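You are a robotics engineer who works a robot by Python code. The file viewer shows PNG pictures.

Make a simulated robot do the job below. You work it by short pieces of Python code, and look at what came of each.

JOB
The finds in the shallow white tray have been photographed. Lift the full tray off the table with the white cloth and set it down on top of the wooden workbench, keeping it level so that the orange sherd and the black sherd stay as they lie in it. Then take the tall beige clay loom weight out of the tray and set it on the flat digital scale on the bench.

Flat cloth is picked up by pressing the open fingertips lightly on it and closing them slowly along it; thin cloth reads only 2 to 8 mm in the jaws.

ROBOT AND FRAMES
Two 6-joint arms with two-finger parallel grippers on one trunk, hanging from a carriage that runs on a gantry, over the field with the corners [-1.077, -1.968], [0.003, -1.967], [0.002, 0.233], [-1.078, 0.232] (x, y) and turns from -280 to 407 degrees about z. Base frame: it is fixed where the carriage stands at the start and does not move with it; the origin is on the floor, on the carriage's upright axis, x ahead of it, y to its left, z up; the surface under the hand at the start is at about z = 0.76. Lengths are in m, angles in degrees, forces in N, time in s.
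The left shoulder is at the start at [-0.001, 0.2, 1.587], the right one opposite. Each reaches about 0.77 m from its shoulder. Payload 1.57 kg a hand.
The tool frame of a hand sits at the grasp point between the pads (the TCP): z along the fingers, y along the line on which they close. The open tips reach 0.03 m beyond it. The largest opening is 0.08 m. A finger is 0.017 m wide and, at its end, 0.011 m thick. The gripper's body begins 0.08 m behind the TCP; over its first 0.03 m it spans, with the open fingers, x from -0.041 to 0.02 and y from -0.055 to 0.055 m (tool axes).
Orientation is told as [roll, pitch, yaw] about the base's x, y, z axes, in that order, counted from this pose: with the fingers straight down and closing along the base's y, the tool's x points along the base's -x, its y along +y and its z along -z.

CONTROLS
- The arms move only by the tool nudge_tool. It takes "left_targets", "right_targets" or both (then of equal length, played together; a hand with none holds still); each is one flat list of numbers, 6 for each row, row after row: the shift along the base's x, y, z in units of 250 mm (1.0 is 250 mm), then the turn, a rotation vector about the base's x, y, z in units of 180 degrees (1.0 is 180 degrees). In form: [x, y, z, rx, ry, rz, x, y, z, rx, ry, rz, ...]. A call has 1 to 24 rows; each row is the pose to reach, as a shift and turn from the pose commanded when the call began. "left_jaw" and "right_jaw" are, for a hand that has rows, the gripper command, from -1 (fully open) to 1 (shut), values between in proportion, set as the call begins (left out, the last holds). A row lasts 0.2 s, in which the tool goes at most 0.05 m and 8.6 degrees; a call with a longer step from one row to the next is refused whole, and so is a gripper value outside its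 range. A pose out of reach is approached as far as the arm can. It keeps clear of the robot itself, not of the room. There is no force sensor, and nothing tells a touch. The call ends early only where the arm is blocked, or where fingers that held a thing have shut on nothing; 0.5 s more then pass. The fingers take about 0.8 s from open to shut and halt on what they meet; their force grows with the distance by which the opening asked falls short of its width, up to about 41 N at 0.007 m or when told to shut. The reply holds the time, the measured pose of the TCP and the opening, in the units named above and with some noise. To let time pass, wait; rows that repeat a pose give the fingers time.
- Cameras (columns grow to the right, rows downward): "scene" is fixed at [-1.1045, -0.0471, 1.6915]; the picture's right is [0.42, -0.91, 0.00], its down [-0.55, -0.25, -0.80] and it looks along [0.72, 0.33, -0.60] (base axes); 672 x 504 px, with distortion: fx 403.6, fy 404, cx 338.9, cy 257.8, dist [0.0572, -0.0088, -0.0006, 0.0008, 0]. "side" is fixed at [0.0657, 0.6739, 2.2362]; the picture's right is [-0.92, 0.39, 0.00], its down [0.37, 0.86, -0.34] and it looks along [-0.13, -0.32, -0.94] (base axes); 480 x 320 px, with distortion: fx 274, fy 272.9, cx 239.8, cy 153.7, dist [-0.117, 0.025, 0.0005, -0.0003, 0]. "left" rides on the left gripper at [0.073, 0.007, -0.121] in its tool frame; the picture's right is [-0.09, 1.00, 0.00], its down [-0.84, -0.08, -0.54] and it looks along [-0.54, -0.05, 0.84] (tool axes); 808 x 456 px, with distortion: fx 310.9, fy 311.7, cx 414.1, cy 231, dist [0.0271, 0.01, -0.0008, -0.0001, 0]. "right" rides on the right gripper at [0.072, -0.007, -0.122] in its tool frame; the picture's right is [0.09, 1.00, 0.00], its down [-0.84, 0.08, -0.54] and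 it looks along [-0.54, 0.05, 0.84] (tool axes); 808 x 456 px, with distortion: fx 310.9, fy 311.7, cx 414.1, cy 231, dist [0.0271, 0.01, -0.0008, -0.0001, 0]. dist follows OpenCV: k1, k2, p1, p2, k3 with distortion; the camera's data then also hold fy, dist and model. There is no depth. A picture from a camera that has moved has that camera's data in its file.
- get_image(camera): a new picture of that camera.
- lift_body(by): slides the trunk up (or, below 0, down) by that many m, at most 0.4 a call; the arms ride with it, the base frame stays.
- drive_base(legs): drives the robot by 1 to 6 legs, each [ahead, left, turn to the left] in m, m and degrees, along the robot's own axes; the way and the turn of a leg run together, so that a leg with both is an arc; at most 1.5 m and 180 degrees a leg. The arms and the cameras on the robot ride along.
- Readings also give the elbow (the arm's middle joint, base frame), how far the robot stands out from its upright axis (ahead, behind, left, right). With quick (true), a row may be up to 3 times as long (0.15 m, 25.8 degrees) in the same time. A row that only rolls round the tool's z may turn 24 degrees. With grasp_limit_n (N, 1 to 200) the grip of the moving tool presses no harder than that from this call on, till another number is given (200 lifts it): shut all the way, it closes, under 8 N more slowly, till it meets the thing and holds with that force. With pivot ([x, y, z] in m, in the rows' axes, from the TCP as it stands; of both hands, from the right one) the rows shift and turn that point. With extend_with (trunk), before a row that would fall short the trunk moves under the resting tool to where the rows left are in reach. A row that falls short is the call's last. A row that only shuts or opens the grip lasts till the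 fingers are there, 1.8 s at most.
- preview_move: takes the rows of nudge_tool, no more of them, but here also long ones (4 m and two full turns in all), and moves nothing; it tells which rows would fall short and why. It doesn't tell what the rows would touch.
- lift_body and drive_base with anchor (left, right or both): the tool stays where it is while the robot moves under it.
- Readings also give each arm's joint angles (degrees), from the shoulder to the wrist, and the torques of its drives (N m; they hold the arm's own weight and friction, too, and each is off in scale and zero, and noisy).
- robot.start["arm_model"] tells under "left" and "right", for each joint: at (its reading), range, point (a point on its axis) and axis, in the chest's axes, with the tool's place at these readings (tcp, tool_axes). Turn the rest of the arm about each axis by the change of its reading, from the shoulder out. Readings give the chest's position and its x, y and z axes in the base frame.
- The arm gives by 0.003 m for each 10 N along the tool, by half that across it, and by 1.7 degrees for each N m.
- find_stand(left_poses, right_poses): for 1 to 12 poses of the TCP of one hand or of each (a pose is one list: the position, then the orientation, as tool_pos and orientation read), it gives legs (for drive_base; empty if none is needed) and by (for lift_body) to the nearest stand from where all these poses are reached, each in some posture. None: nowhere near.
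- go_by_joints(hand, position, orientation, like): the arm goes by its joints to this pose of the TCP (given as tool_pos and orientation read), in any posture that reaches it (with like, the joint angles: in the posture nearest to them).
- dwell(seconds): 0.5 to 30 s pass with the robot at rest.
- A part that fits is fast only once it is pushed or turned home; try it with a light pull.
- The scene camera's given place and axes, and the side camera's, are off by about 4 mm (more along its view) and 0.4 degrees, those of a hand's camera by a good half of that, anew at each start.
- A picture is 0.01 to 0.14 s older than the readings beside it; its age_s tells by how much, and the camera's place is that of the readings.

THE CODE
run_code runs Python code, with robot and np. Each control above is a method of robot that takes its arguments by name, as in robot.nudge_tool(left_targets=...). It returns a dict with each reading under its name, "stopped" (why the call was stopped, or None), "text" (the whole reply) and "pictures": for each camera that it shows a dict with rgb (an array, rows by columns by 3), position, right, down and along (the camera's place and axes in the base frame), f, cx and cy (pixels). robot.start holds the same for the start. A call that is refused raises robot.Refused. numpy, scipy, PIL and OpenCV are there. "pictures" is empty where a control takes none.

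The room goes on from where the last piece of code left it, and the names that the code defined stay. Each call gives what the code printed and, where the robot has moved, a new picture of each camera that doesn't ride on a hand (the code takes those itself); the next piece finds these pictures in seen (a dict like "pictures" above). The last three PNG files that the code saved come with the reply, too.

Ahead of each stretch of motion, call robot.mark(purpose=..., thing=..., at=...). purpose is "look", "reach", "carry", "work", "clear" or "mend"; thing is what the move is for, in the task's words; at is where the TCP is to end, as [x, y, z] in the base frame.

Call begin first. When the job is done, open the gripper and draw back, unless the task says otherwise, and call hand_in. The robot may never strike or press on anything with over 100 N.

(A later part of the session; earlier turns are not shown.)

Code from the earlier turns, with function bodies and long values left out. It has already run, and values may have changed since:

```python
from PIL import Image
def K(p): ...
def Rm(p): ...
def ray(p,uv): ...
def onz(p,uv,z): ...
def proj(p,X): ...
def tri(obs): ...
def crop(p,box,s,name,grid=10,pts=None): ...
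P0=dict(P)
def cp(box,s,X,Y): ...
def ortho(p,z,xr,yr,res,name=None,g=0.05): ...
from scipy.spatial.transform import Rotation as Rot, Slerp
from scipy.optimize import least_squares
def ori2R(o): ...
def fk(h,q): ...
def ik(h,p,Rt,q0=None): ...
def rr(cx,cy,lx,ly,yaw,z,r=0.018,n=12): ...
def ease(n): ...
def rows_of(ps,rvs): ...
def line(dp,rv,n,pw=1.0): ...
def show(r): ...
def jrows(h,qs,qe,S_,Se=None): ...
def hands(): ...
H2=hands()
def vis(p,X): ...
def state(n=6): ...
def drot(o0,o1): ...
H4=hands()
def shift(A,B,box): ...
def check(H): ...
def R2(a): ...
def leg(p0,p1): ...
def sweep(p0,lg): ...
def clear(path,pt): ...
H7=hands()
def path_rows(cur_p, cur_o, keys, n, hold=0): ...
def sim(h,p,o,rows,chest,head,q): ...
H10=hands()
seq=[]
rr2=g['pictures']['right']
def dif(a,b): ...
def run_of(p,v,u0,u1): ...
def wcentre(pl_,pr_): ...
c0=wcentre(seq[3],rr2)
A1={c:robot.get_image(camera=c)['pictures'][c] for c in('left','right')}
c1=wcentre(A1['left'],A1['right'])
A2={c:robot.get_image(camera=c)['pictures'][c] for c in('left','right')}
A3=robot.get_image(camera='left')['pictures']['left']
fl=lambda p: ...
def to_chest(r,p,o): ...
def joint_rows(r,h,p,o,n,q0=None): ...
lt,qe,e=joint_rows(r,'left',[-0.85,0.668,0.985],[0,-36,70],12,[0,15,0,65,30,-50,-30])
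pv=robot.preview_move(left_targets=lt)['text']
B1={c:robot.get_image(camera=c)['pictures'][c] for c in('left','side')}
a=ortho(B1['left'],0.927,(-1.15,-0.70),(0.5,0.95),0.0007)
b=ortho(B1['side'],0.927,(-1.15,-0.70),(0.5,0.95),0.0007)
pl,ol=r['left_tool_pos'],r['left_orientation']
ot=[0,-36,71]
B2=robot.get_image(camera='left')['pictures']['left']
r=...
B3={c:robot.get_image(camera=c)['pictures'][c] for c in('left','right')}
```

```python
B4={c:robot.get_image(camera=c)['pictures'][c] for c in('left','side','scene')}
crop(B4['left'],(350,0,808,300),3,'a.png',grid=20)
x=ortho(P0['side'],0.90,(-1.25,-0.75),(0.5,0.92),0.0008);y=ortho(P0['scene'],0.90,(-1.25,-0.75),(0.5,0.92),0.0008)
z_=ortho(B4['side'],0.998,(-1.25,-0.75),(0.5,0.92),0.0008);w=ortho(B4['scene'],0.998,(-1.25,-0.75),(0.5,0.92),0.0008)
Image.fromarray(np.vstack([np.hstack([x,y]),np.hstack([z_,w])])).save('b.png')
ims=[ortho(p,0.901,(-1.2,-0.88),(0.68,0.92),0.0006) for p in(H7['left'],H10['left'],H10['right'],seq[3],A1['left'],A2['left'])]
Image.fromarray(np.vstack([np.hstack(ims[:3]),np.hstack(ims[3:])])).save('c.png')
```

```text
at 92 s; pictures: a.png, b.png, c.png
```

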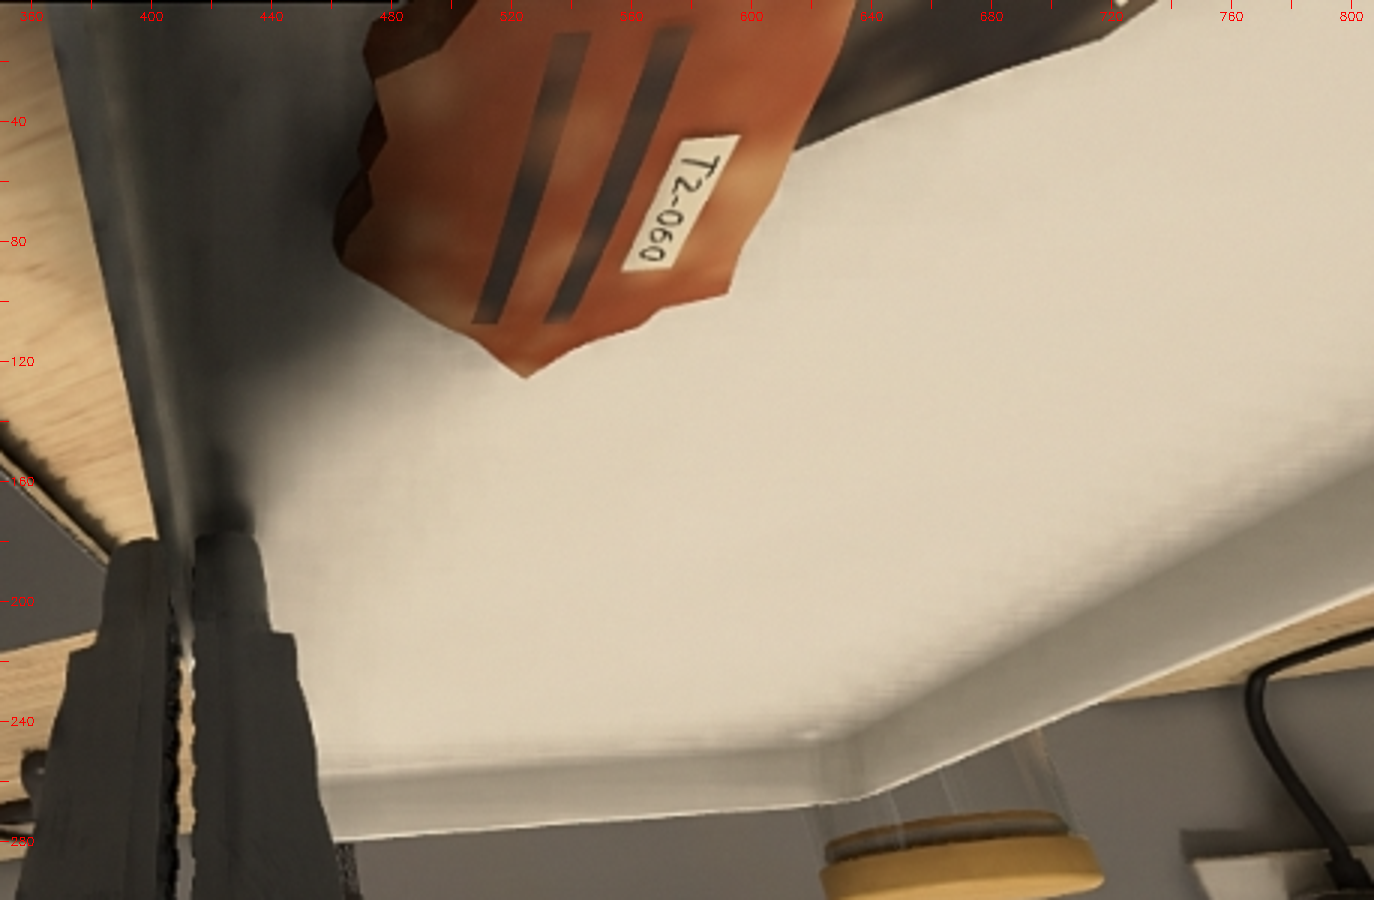

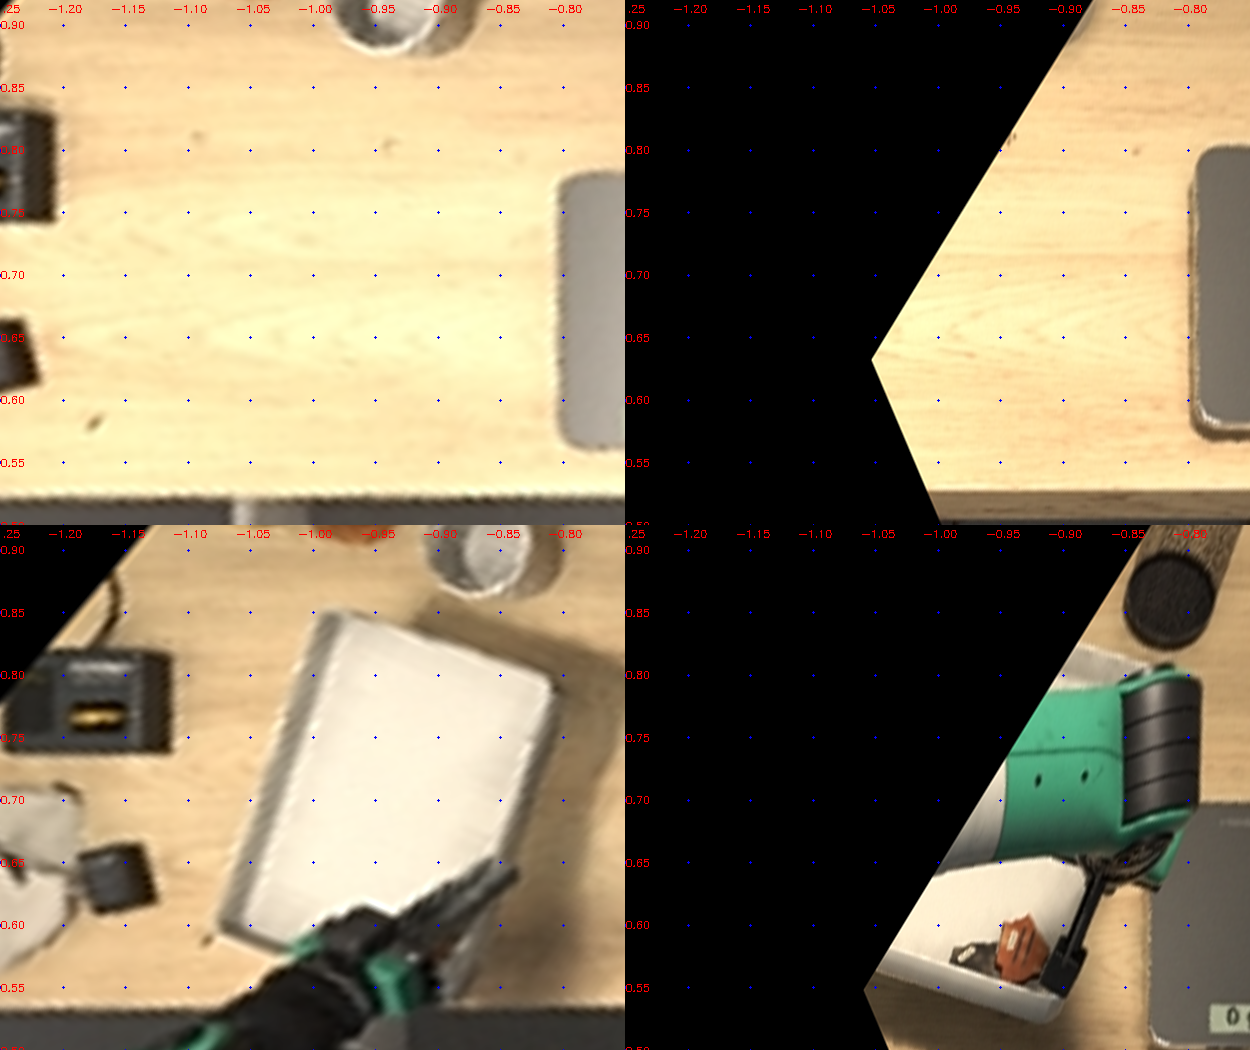

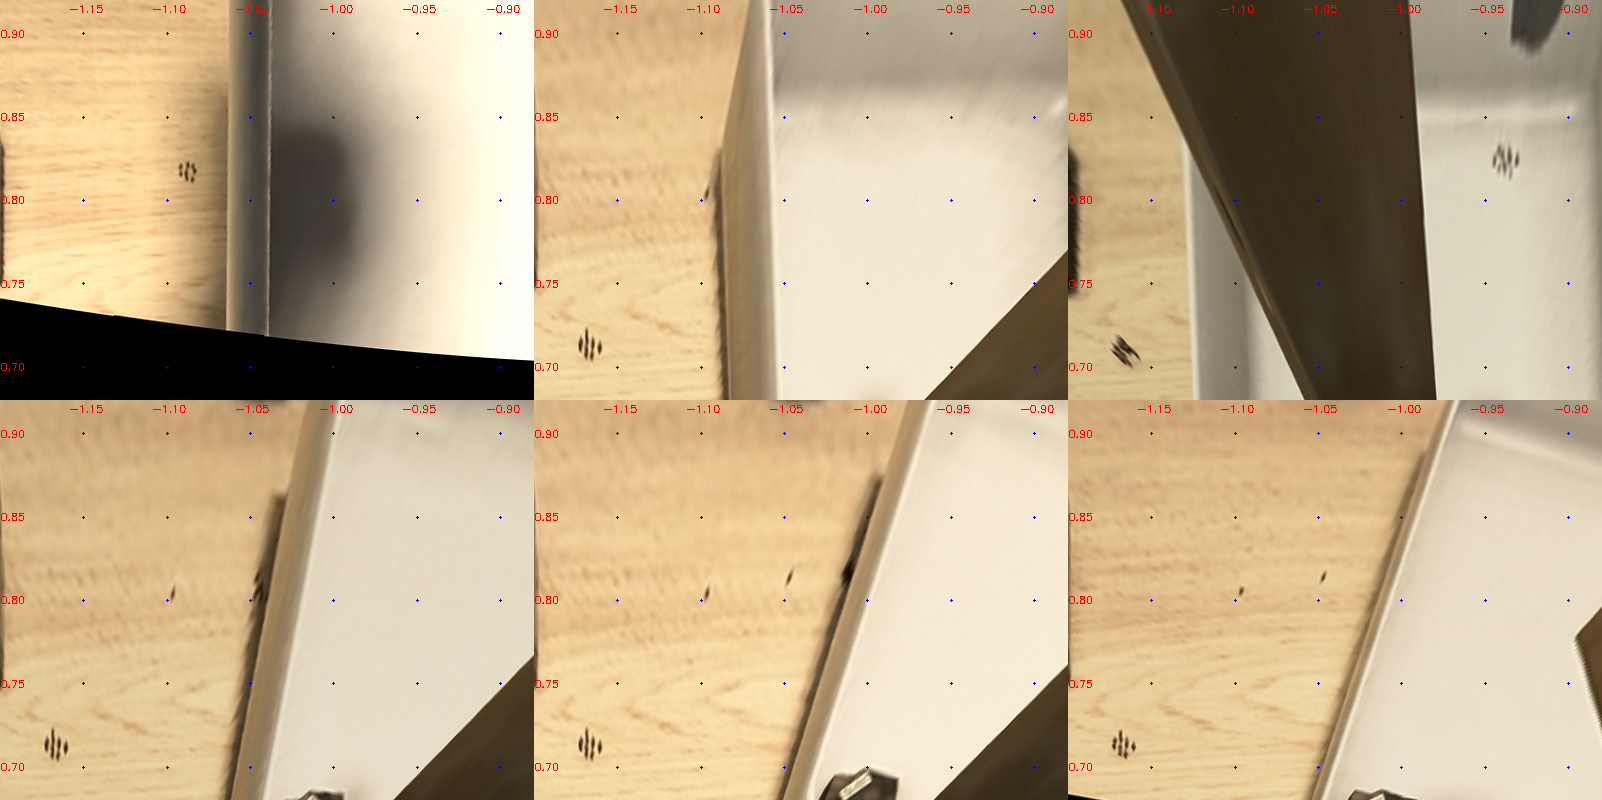

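```python
p=B4['left'];bb=(350,0)
far=[cp(bb,3,*a) for a in((345,840),(600,821),(790,806))]
lef=[cp(bb,3,*a) for a in((900,783),(1100,704),(1370,590))]
rrim=[cp(bb,3,*a) for a in((103,30),(130,200),(160,420))]
rbot=[cp(bb,3,*a) for a in((50,20),(100,265),(152,510))]
T=np.array(r['left_tool_pos']);Rt=ori2R(r['left_orientation'])
def o2w(X,Y,z): return np.array([-1.25+X*0.0008,0.92-(Y-525)*0.0008,z])
sd=B4['side']
sfar=[proj(sd,o2w(*a,0.998))[0] for a in((360,612),(535,670))];snear=[proj(sd,o2w(*a,0.998))[0] for a in((235,937),(280,951))];sleft=[proj(sd,o2w(*a,0.998))[0] for a in((222,900),(312,635))]
def ld(p,uv,a,d):
    o,v=ray(p,uv);n=np.cross(v,d);return (a-o)@n/np.linalg.norm(n)
def res(x):
    c=x[:3];M=Rot.from_euler('xyz',x[3:6],degrees=True).as_matrix();ex,ey,ez=M.T;o=[]
    o+=[ld(p,u,c+0.139*ex+0.026*ez,ey) for u in far]+[ld(p,u,c+0.099*ey+0.026*ez,ex) for u in lef]
    o+=[ld(p,u,c-0.0988*ey+0.026*ez,ex)*.5 for u in rrim]+[ld(p,u,c-0.1*ey+0.002*ez,ex)*.5 for u in rbot]
    o+=[.3*ld(sd,u,c+0.14*ex+0.026*ez,ey) for u in sfar]+[.3*ld(sd,u,c-0.14*ex+0.026*ez,ey) for u in snear]+[.1*ld(sd,u,c+0.1*ey+0.026*ez,ex) for u in sleft]
    o.append(((T+Rt[:,2]*0.022)-(c-0.0988*ey))@ey)
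    o.append(0.3*((T-c)@ez-0.034))
    return np.array(o)*1000
s=least_squares(res,[-0.943,0.695,0.972,0,0,71.5]);print(s.x,s.fun);TP=s.x
M=Rot.from_euler('xyz',TP[3:6],degrees=True).as_matrix();print('tcp in tray',M.T@(T-TP[:3]))
# vanishing direction checks
def plane_n(p,us): 
    A=np.array([ray(p,u)[1] for u in us]);return np.linalg.svd(A)[2][-1]
d=np.cross(plane_n(p,lef),plane_n(p,rbot));d*=np.sign(d[1]);d/=np.linalg.norm(d);print('long axis',d,np.degrees(np.arcsin(d[2])),np.degrees(np.arctan2(d[1],d[0])))
e=np.cross(plane_n(p,far),d);e*=-np.sign(e[0]);e/=np.linalg.norm(e);print('cross axis',e,np.degrees(np.arcsin(e[2])))
```

```text
[-0.9441  0.6978  0.973  -0.9645 -0.0196 71.121 ] [ 0.3953 -0.1186 -0.0838 -0.0811  0.6421 -0.3409  1.0135  1.0328  0.8146
 -1.473  -1.4996 -1.3848  0.4044 -0.1123 -0.0435 -0.4056 -0.2664 -0.2371
  0.7078 -0.3842]
tcp in tray [-0.0306 -0.0984  0.0327]
long axis [0.3212 0.947  0.0026] 0.15164259919373319 71.26320314939461
cross axis [-0.9469  0.3212 -0.0124] -0.7132126088507968
at 92 s; pictures: none, as the robot has not moved
```

```python
def Rz(a): return Rot.from_euler('z',a,degrees=True).as_matrix()
c0_=TP[:3].copy();c1_=np.array([-0.98,0.652]);off=T-c0_
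ps=[];rv=[];N=22
for i,s_ in enumerate(ease(N)):
    c=c0_[:2]+(c1_-c0_[:2])*s_;Rr=Rot.from_euler('x',0.5*s_,degrees=True).as_matrix()@Rz(-71.2*s_)
    t_=(i+1)/N;z=np.interp(t_,[0,0.3,0.7,1],[T[2],0.998,0.972,0.945])
    ps.append(np.r_[c+(Rz(-71.2*s_)@off)[:2],z]-T);rv.append(np.degrees(Rot.from_matrix(Rr).as_rotvec()))
lt=rows_of(ps,rv)
sim('left',T,r['left_orientation'],lt,r['chest position'],29.3,r['left_joint angles'])
print(robot.preview_move(left_targets=lt)['text'])
```

```text
left [-0.862   0.6363  1.006 ] [ -4.3   5.4   0.   66.5 -33.2 -50.3  62.8] 0.0
left [-0.8637  0.6341  1.0046] [ -4.2   4.6   0.   67.1 -32.9 -49.5  61.8] 0.0
left [-0.8666  0.6305  1.0031] [ -4.1   3.3   0.   68.4 -32.2 -48.5  59.7] 0.0
left [-0.8706  0.6256  1.0017] [ -3.7   1.5   0.   70.2 -31.1 -47.1  56.7] 0.0
left [-0.8759  0.6197  1.0003] [ -3.2  -0.7   0.   72.4 -29.4 -45.4  52.7] 0.0
left [-0.8824  0.613   0.9989] [ -2.3  -3.2   0.   74.7 -27.1 -43.2  47.4] 0.0
left [-0.8901  0.6058  0.9968] [ -0.9  -5.8   0.   76.9 -23.9 -40.6  40.8] 0.0
left [-0.8988  0.5983  0.9939] [  1.1  -8.4   0.   78.6 -19.5 -37.5  32.3] 0.0
left [-0.9086  0.5909  0.9909] [  3.9 -10.9   0.   80.1 -13.3 -34.5  21.3] 0.0
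left [-0.9191  0.5839  0.988 ] [  7.6 -13.2   0.   81.2  -4.5 -32.1   7. ] 0.0
left [-0.9301  0.5774  0.985 ] [ 12.4 -15.1   0.   81.9   6.5 -31.  -10.4] 0.0
left [-0.9414  0.5717  0.982 ] [ 18.2 -16.5   0.   82.1  18.3 -32.  -29.4] 0.0
left [-0.9526  0.5669  0.9791] [ 24.6 -17.3   0.   81.8  28.5 -35.2 -47.4] 0.0
left [-0.9635  0.563   0.9761] [ 31.3 -17.5   0.   81.1  35.5 -39.8 -62.5] 0.0
left [-0.9737  0.56    0.9732] [ 37.6 -17.1   0.   80.   39.4 -45.1 -74.5] 0.0
left [-0.983   0.5578  0.9695] [ 43.1 -16.3   0.   78.3  41.4 -49.9 -84. ] 0.0
left [-0.9912  0.5562  0.9655] [ 47.6 -15.2   0.   76.2  42.1 -54.  -91.5] 0.0
left [-0.9981  0.5552  0.9614] [ 51.1 -13.9   0.   74.1  42.2 -57.1 -97.4] 0.0
left [-1.0036  0.5547  0.9573] [  53.6  -12.7    0.    71.8   42.1  -59.2 -101.9] 0.0
left [-1.0076  0.5544  0.9532] [  55.3  -11.5    0.    69.6   42.   -60.4 -105.3] 0.0
left [-1.01    0.5542  0.9491] [  56.3  -10.5    0.    67.4   42.   -60.7 -107.7] 0.0
left [-1.0108  0.5542  0.945 ] [  56.6   -9.7    0.    65.4   42.4  -60.1 -109.1] 0.0
left hand would fall short: row 18, 19, 20, 21, 22 (row 18: joint 5 at its end (1 is at the shoulder); short by 0.006 m and 2.0 degrees; another posture of the arm reaches the last pose; with extend_with the robot looks for a place from which the rows are in reach)
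at 92 s; pictures: scene, side
```

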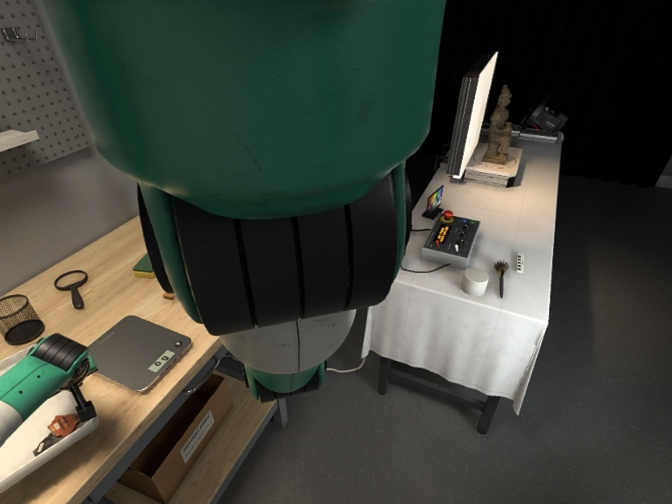

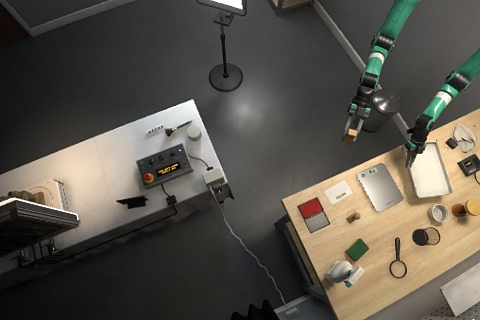

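```python
for dz in(0,0.02):
  for cx,yw in((-0.965,0),(-0.965,4),(-0.97,6)):
    for z in(0.95,0.934):
        w=np.r_[np.array([cx,0.652])+(Rz(yw-71.2)@off)[:2],z-dz]
        print(dz,cx,yw,z,ik('left',*to_chest(r,w,[0.4,-35.9,yw+0.3]),[55,-10,0,65,42,-58,-105]))
```

```text
0 -0.965 0 0.95 (array([  51.1,  -10.3,    0. ,   67.5,   42.8,  -58.1, -103.7]), 0.0)
0 -0.965 0 0.934 (array([  51.1,   -7.5,    0. ,   59.7,   45.1,  -54.4, -107.9]), 0.0)
0 -0.965 4 0.95 (array([ 47.6, -11.9,   0. ,  69. ,  43.9, -53.6, -98.3]), 0.0)
0 -0.965 4 0.934 (array([  47.6,   -9.3,    0. ,   61.3,   46.6,  -50.1, -102.8]), 0.0)
0 -0.97 6 0.95 (array([ 47.5, -12.9,   0. ,  69.7,  44.1, -52.3, -96.9]), 0.0)
0 -0.97 6 0.934 (array([  47.5,  -10.2,    0. ,   62.2,   47. ,  -48.8, -101.4]), 0.0)
0.02 -0.965 0 0.95 (array([  51.1,   -6.8,    0. ,   57.5,   45.9,  -53.5, -109.1]), 0.0)
0.02 -0.965 0 0.934 (array([  51.1,   -3. ,    0. ,   47.5,   49.6,  -49.3, -115.1]), 0.0)
0.02 -0.965 4 0.95 (array([  47.6,   -8.5,    0. ,   59.2,   47.5,  -49.2, -104.1]), 0.0)
0.02 -0.965 4 0.934 (array([  47.6,   -4.9,    0. ,   49.6,   51.7,  -45.3, -110.3]), 0.0)
0.02 -0.97 6 0.95 (array([  47.5,   -9.5,    0. ,   60.1,   47.9,  -47.9, -102.7]), 0.0)
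0.02 -0.97 6 0.934 (array([  47.5,   -5.9,    0. ,   50.7,   52.2,  -44.2, -109. ]), 0.0)
at 92 s; pictures: none, as the robot has not moved
```

```python
c1_=np.array([-0.968,0.655]);ps=[];rv=[]
for i,s_ in enumerate(np.r_[ease(20),1,1,1,1]):
    c=c0_[:2]+(c1_-c0_[:2])*s_;Rr=Rot.from_euler('x',0.5*s_,degrees=True).as_matrix()@Rz(-67.7*s_)
    dz=np.interp(i+1,[0,6,14,20,22,24],[0,-0.009,-0.038,-0.063,-0.070,-0.074])
    ps.append(np.r_[c+(Rz(-67.7*s_)@off)[:2]-T[:2],dz]);rv.append(np.degrees(Rot.from_matrix(Rr).as_rotvec()))
lt=rows_of(ps,rv);pv=robot.preview_move(left_targets=lt)['text'];print(pv)
if 'every row' in pv:
    robot.mark(purpose='mend',thing='shallow white tray',at=[float(v) for v in T+ps[-1]])
    r=robot.nudge_tool(left_targets=lt);show(r)
    C1=[robot.get_image(camera='left')['pictures']['left'] for _ in range(3)]
    Image.fromarray(np.vstack([fl(C1[2]),dif(C1[2],C1[1])])).save('a.png',compress_level=1)
```

```text
every row is in reach
stopped None
t 96.7
left_tool_pos [-0.9928, 0.5556, 0.9358]
left_orientation [0.5, -36.0, 3.3]
left_width 0.0025
left_joint angles [49.7, -8.8, 0.0, 61.5, 45.9, -52.2, -104.4]
left_joint torques [0.72, 2.22, 0.07, 2.9, -0.88, 0.94, -0.1]
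left_elbow [-1.1584, 0.3816, 1.2848]
right_tool_pos [-0.5502, 0.4232, 1.1962]
right_orientation [-0.4, -53.4, 49.8]
right_width 0.0338
right_joint angles [-10.3, 21.1, 0.0, 79.4, 10.6, -47.9, -13.2]
right_joint torques [0.01, 10.52, -0.3, 5.99, 0.2, 1.29, -0.07]
right_elbow [-0.8522, 0.136, 1.3212]
left joints allow a turn about the tool's z of [60.0, -270.0]
trunk travel left (down, up) [-0.59, 0.046]
robot x, y, heading [-1.0544, 0.2188, 29.4]
stands out [0.578, 0.094, 0.362, 0.273]
chest position [-1.0561, 0.2216, 1.5918]
chest axes [[0.8719, 0.4896, 0.0], [-0.4896, 0.8719, -0.0002], [-0.0001, 0.0002, 1.0]]
at 97 s; pictures: scene, side, a.png
```

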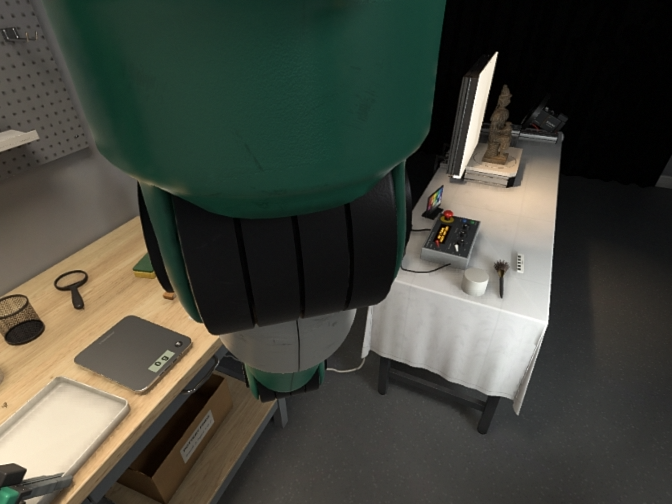

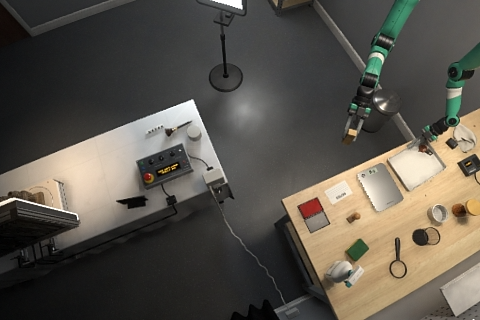

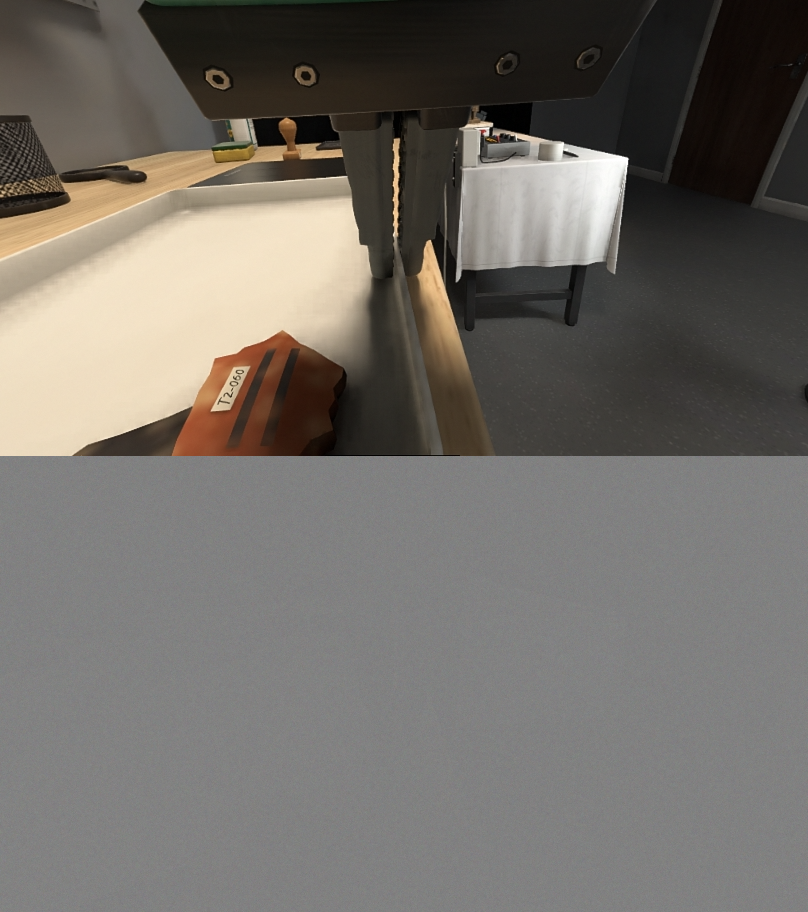

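```python
r=robot.nudge_tool(left_targets=[0]*6,left_jaw=0.35);print(r['t'],r['left_width'],r['left_tool_pos'],r['left_joint torques'])
C2=[robot.get_image(camera='left')['pictures']['left']]
r=robot.dwell(seconds=1.0);print(r['t'])
C2+=[robot.get_image(camera='left')['pictures']['left'] for _ in range(2)]
Image.fromarray(np.vstack([fl(C2[2]),dif(C2[2],C2[0])])).save('a.png',compress_level=1)
C3={c:robot.get_image(camera=c)['pictures'][c] for c in('side','scene')}
x=ortho(C3['side'],0.91,(-1.2,-0.75),(0.48,0.88),0.0007);y=ortho(C3['scene'],0.91,(-1.2,-0.75),(0.48,0.88),0.0007)
Image.fromarray(np.hstack([x,y])).save('b.png',compress_level=1)
```

```text
97.5 0.0264 [-0.9933, 0.5569, 0.9338] [0.23, 1.57, 0.12, 3.21, 0.4, 0.13, -0.06]
98.5
at 99 s; pictures: scene, side, a.png, b.png
```

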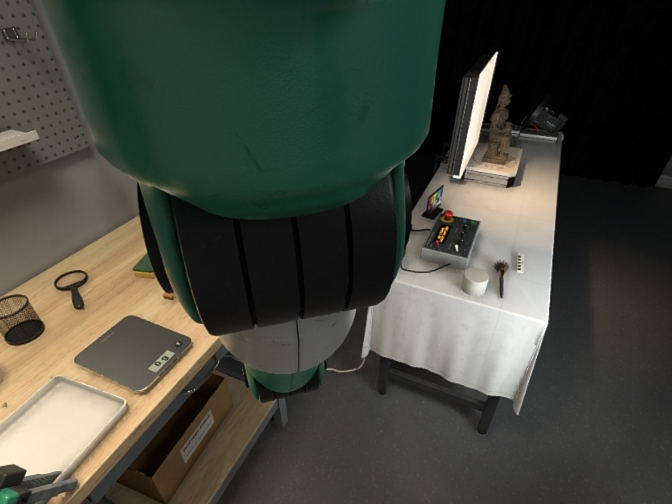

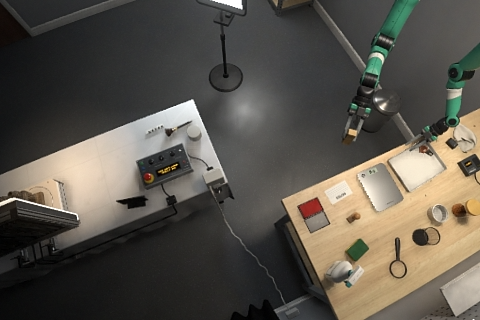

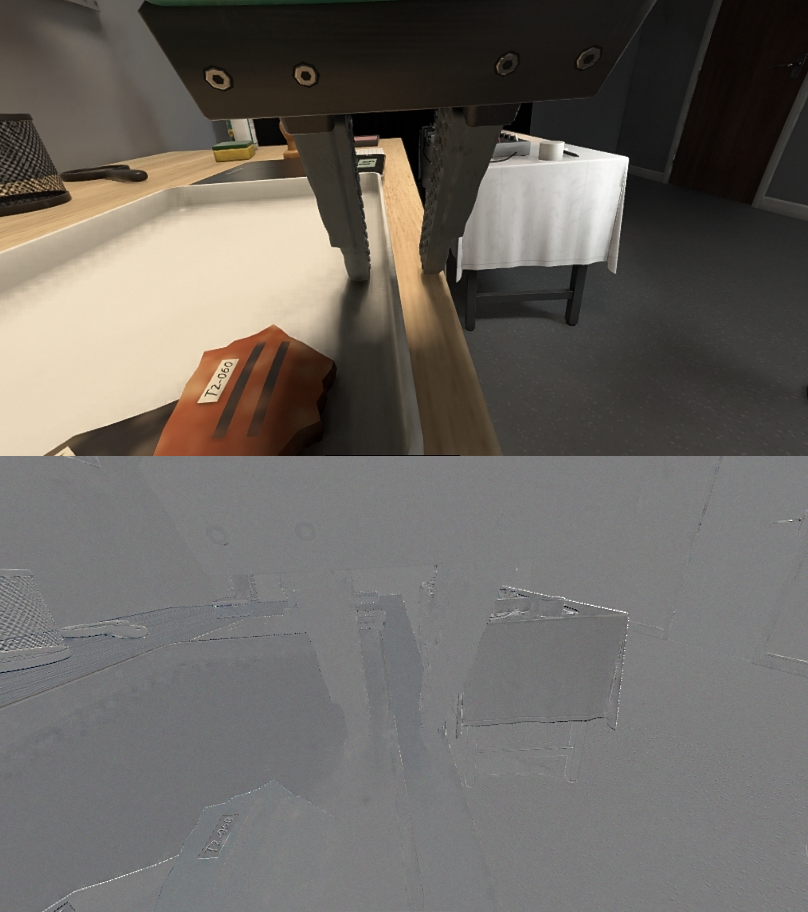

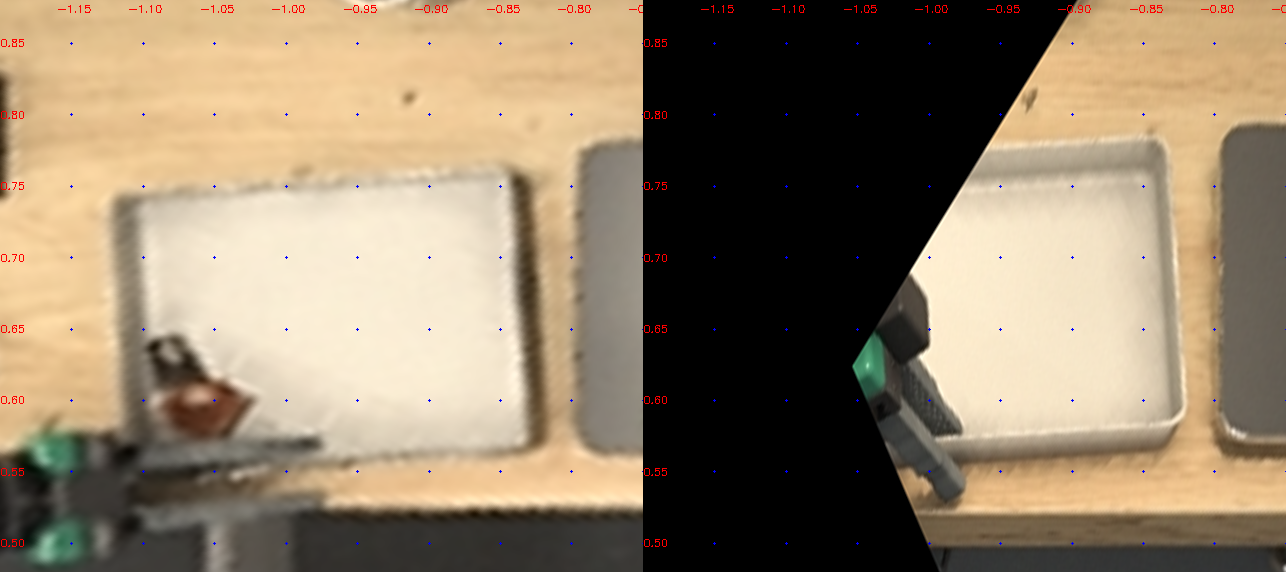

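```python
ims=[ortho(p,0.771,(0.50,0.60),(-0.16,-0.06),0.00025,g=0.02) for p in(P0['left'],H4['right'],H2['right'],P0['side'])]
ims2=[ortho(p,0.771,(0.65,0.75),(-0.11,-0.01),0.00025,g=0.02) for p in(P0['right'],H2['left'],H4['left'],P0['side'])]
ims3=[ortho(p,0.912,(-1.11,-1.01),(0.56,0.66),0.00025,g=0.02) for p in(C2[2],C3['side'])]+[ortho(B4['scene'],0.985,(-1.0,-0.9),(0.535,0.635),0.00025,g=0.02),ortho(A2['right'],0.912,(-1.08,-0.98),(0.59,0.69),0.00025,g=0.02)]
Image.fromarray(np.vstack([np.hstack([i[:400,:400] for i in I]) for I in(ims,ims2,ims3)])).save('a.png')
```

```text
at 99 s; pictures: a.png
```

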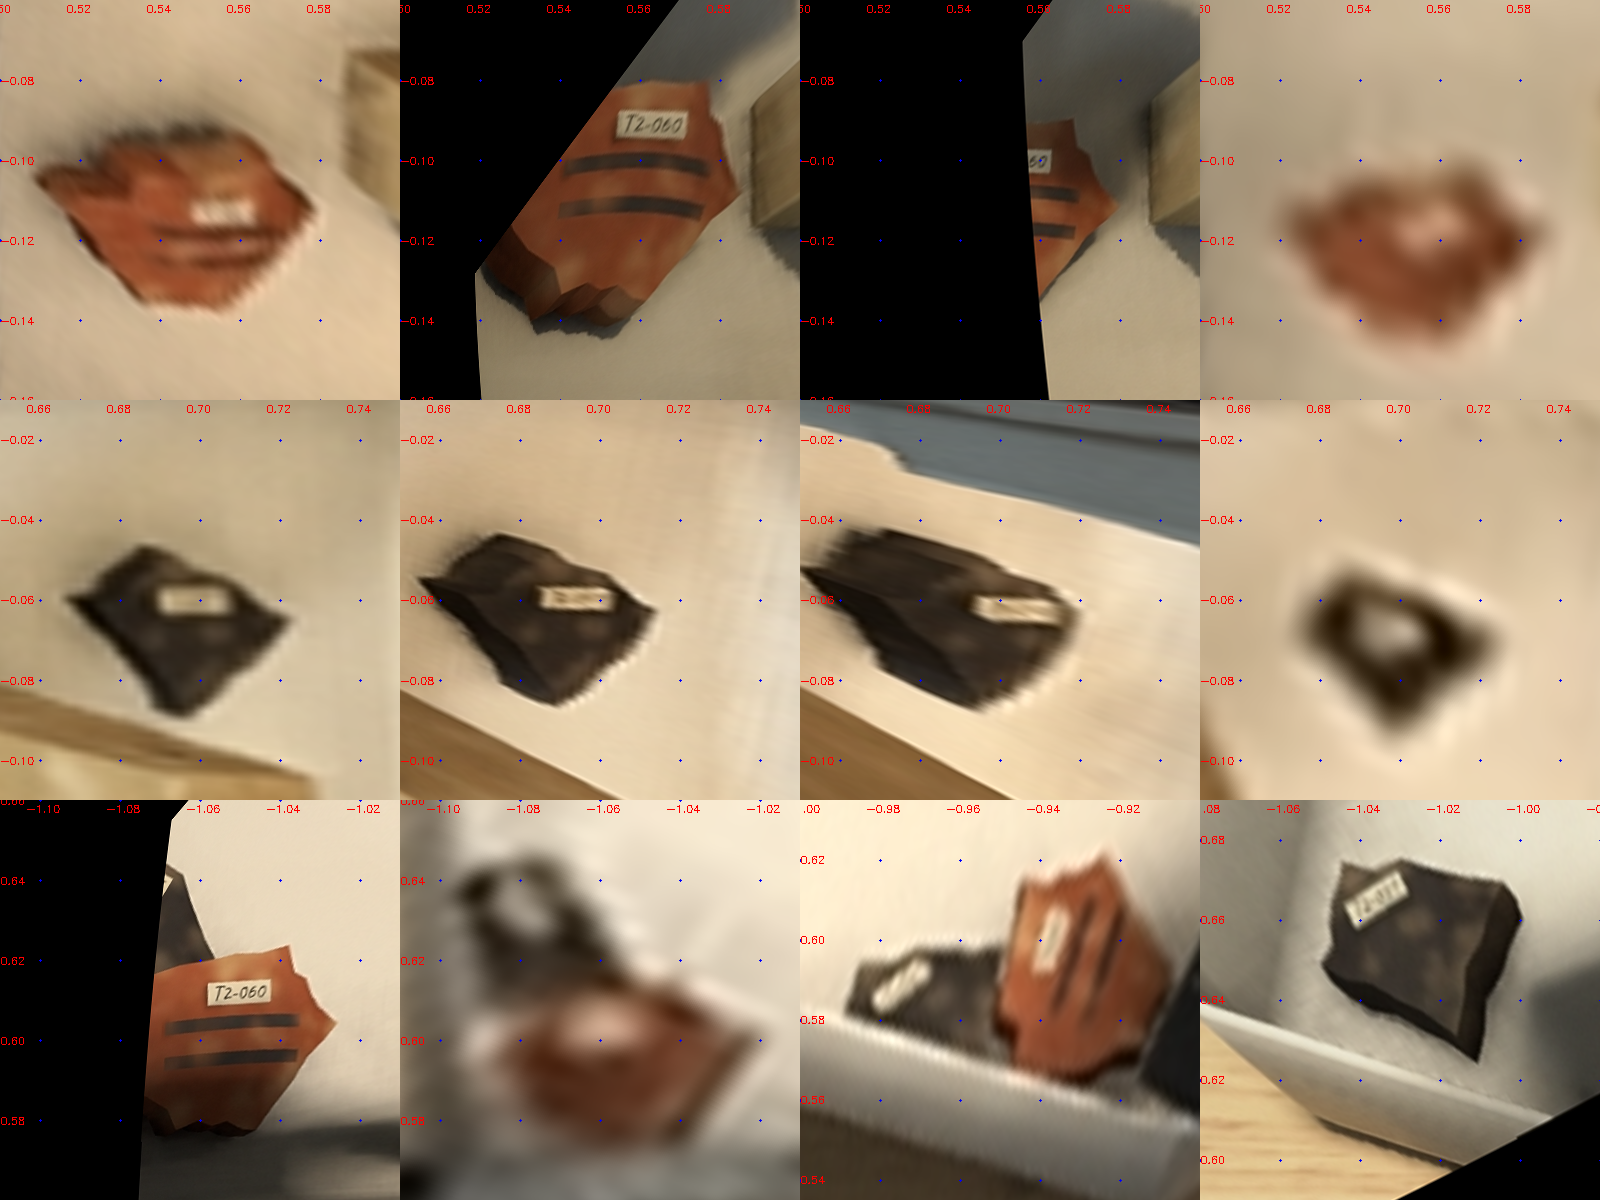

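```python
pl,ol=r['left_tool_pos'],r['left_orientation']
lt=path_rows(pl,ol,[(0.22,[pl[0],pl[1],0.948],[0,-35,10]),(0.45,[-0.998,pl[1]+0.001,0.968],[0,-33,22]),(1,[-1.07,0.61,0.985],[0,-25,52])],12)
sim('left',pl,ol,lt,r['chest position'],29.3,r['left_joint angles'])
pv=robot.preview_move(left_targets=lt)['text'];print(pv)
if 'every row' in pv:
    robot.mark(purpose='mend',thing='orange sherd',at=[-1.07,0.61,0.985])
    r=robot.nudge_tool(left_targets=lt);show(r)
    E1={c:robot.get_image(camera=c)['pictures'][c] for c in('left','side','scene')}
    Image.fromarray(fl(E1['left'])).resize((1616,912),Image.BICUBIC).save('a.png')
    ortho(E1['left'],0.911,(-1.14,-0.98),(0.53,0.69),0.0002,'b.png',g=0.02)
```

```text
left [-0.9933  0.5569  0.9347] [  49.8   -8.6    0.    60.8   46.1  -51.8 -104.7] 0.0
left [-0.9933  0.5569  0.9376] [  49.4   -9.5    0.    62.8   45.5  -51.7 -102.4] 0.0
left [-0.9933  0.5569  0.9428] [ 48.4 -11.3   0.   66.4  44.5 -51.1 -97.9] 0.0
left [-0.9934  0.5569  0.9504] [ 46.5 -13.8   0.   71.4  42.6 -49.7 -90.7] 0.0
left [-0.9956  0.5574  0.9622] [ 43.3 -17.5   0.   78.4  38.6 -47.  -78.5] 0.0
left [-1.0001  0.5588  0.9704] [ 39.4 -20.3   0.   83.6  32.8 -43.5 -64.2] 0.0
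left [-1.0104  0.5653  0.9762] [ 38.3 -21.8   0.   87.1  26.6 -42.6 -52.1] 0.0
left [-1.0254  0.5762  0.9807] [ 40.3 -22.2   0.   89.5  21.7 -44.  -44.1] 0.0
left [-1.0419  0.5886  0.9834] [ 43.9 -21.8   0.   90.9  18.5 -46.2 -39.5] 0.0
left [-1.0565  0.5997  0.9847] [ 47.3 -20.9   0.   91.3  16.5 -48.2 -36.9] 0.0
left [-1.0665  0.6073  0.985 ] [ 49.6 -20.    0.   91.3  15.3 -49.6 -35.6] 0.0
left [-1.07   0.61   0.985] [ 50.4 -19.7   0.   91.2  14.9 -50.  -35.1] 0.0
every row is in reach
stopped None
t 101.4
left_tool_pos [-1.0704, 0.6094, 0.9841]
left_orientation [0.2, -24.9, 51.9]
left_width 0.0264
left_joint angles [50.1, -19.8, 0.0, 91.1, 14.7, -49.7, -35.0]
left_joint torques [0.05, 0.45, 0.04, 5.04, 0.21, 0.38, 0.02]
left_elbow [-1.165, 0.3268, 1.2965]
right_tool_pos [-0.5505, 0.4234, 1.1962]
right_orientation [-0.3, -53.3, 49.7]
right_width 0.0338
right_joint angles [-10.3, 21.1, 0.0, 79.4, 10.5, -48.0, -13.2]
right_joint torques [-0.06, 10.71, -0.21, 6.19, 0.16, 1.21, -0.05]
right_elbow [-0.8513, 0.1343, 1.3196]
left joints allow a turn about the tool's z of [130.0, -200.0]
trunk travel left (down, up) [-0.59, 0.046]
robot x, y, heading [-1.0544, 0.2188, 29.4]
stands out [0.577, 0.114, 0.377, 0.273]
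chest position [-1.0563, 0.2217, 1.5916]
chest axes [[0.8719, 0.4897, -0.0001], [-0.4897, 0.8719, 0.0], [0.0001, 0.0, 1.0]]
at 101 s; pictures: scene, side, a.png, b.png
```

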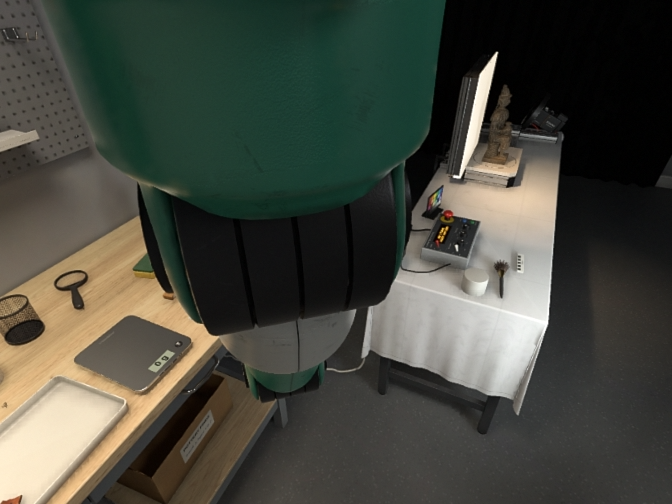

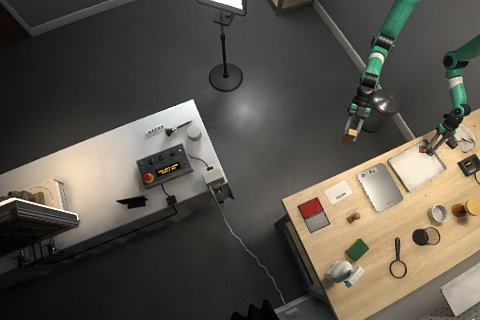

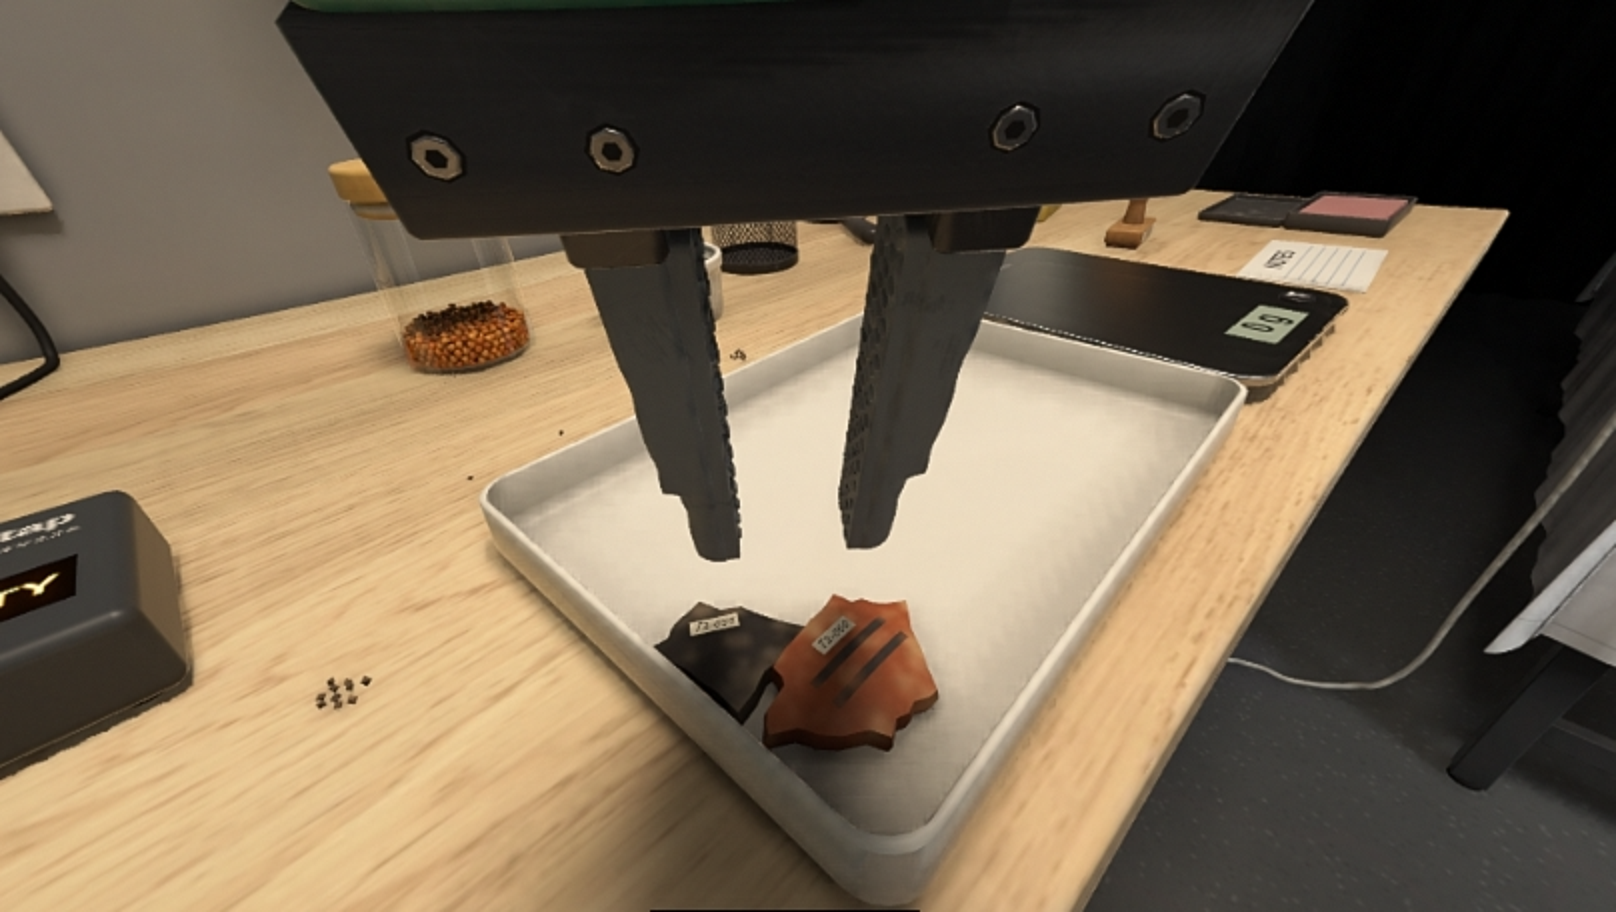

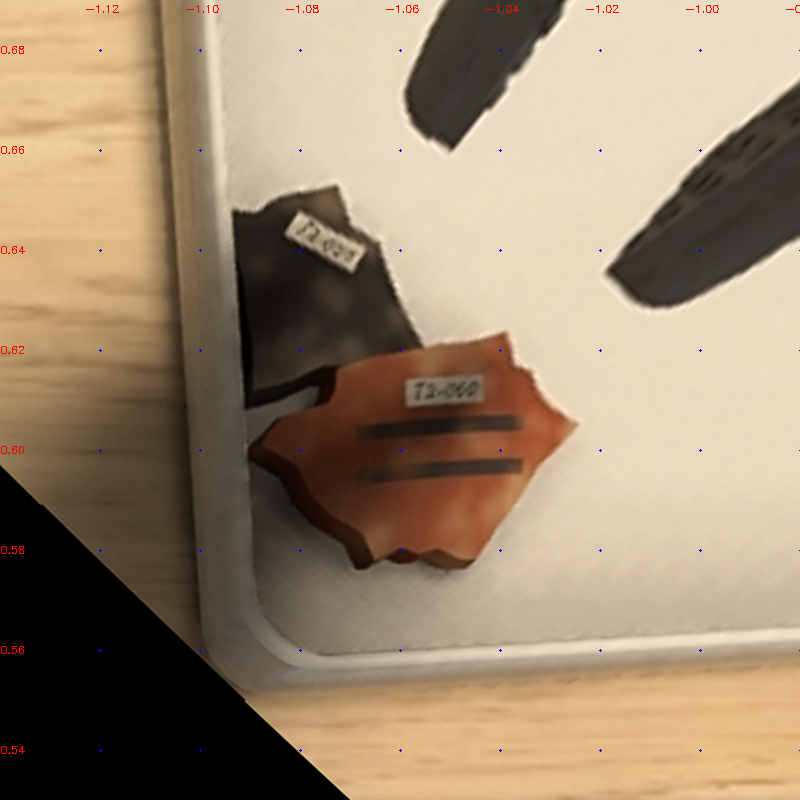

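```python
robot.mark(purpose='mend',thing='orange sherd',at=[-1.056,0.601,0.9355])
r=robot.lift_body(by=0.044)
pl,ol=r['left_tool_pos'],r['left_orientation'];OO=[0,-14,1]
lt=path_rows(pl,ol,[(0.55,[-1.062,0.604,0.975],[0,-18,27]),(1,[-1.056,0.601,0.957],OO)],11)
sim('left',pl,ol,lt,r['chest position'],29.3,r['left_joint angles'])
pv=robot.preview_move(left_targets=lt)['text'];print(pv)
if 'every row' in pv:
    r=robot.nudge_tool(left_targets=lt,left_jaw=-0.3);show(r)
    E2=robot.get_image(camera='left')['pictures']['left']
    Image.fromarray(fl(E2)).resize((1616,912),Image.BICUBIC).save('a.png')
    ortho(E2,0.911,(-1.14,-0.98),(0.53,0.69),0.0002,'b.png',g=0.02)
```

```text
left [-1.0708  0.6083  1.0247] [ 50.3 -19.2   0.   90.2  14.8 -49.9 -35.9] 0.0
left [-1.0697  0.6078  1.0175] [ 50.6 -18.    0.   87.7  15.5 -50.1 -39. ] 0.0
left [-1.0681  0.607   1.0069] [ 50.9 -15.9   0.   83.9  16.5 -50.5 -43.9] 0.0
left [-1.066   0.606   0.9947] [ 51.1 -13.3   0.   79.   17.4 -51.  -50.1] 0.0
left [-1.0638  0.6049  0.983 ] [ 51.1 -10.5   0.   73.8  18.  -51.6 -57.1] 0.0
left [-1.0617  0.6038  0.9738] [ 50.8  -7.8   0.   69.2  18.3 -52.2 -64.3] 0.0
left [-1.0597  0.6029  0.9668] [ 50.3  -5.4   0.   65.1  18.2 -52.8 -71.3] 0.0
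left [-1.0581  0.6021  0.9616] [ 49.7  -3.2   0.   61.6  17.8 -53.5 -77.5] 0.0
left [-1.057   0.6015  0.9587] [ 49.1  -1.6   0.   59.1  17.3 -54.1 -82.3] 0.0
left [-1.0562  0.6011  0.9573] [ 48.7  -0.6   0.   57.7  16.9 -54.7 -85.2] 0.0
left [-1.056  0.601  0.957] [ 48.5  -0.3   0.   57.3  16.7 -54.9 -86.2] 0.0
every row is in reach
stopped None
t 105.3
left_tool_pos [-1.0542, 0.6008, 0.9575]
left_orientation [-0.1, -14.2, 1.0]
left_width 0.0524
left_joint angles [48.4, -0.4, 0.0, 57.3, 17.1, -54.9, -86.3]
left_joint torques [0.62, 2.95, 0.11, 4.1, 0.26, -0.03, -0.11]
left_elbow [-1.1459, 0.4277, 1.3299]
right_tool_pos [-0.5511, 0.4252, 1.2402]
right_orientation [-0.3, -53.4, 49.7]
right_width 0.0338
right_joint angles [-10.3, 21.0, 0.0, 79.4, 10.5, -48.0, -13.2]
right_joint torques [0.03, 10.7, -0.36, 6.11, 0.2, 1.2, -0.08]
right_elbow [-0.8502, 0.1367, 1.3638]
left joints allow a turn about the tool's z of [80.0, -250.0]
trunk travel left (down, up) [-0.634, 0.002]
robot x, y, heading [-1.0544, 0.2188, 29.4]
stands out [0.577, 0.094, 0.408, 0.273]
chest position [-1.0573, 0.2202, 1.6346]
chest axes [[0.8719, 0.4897, -0.0001], [-0.4897, 0.8719, 0.0], [0.0001, 0.0, 1.0]]
at 105 s; pictures: scene, side, a.png, b.png
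```

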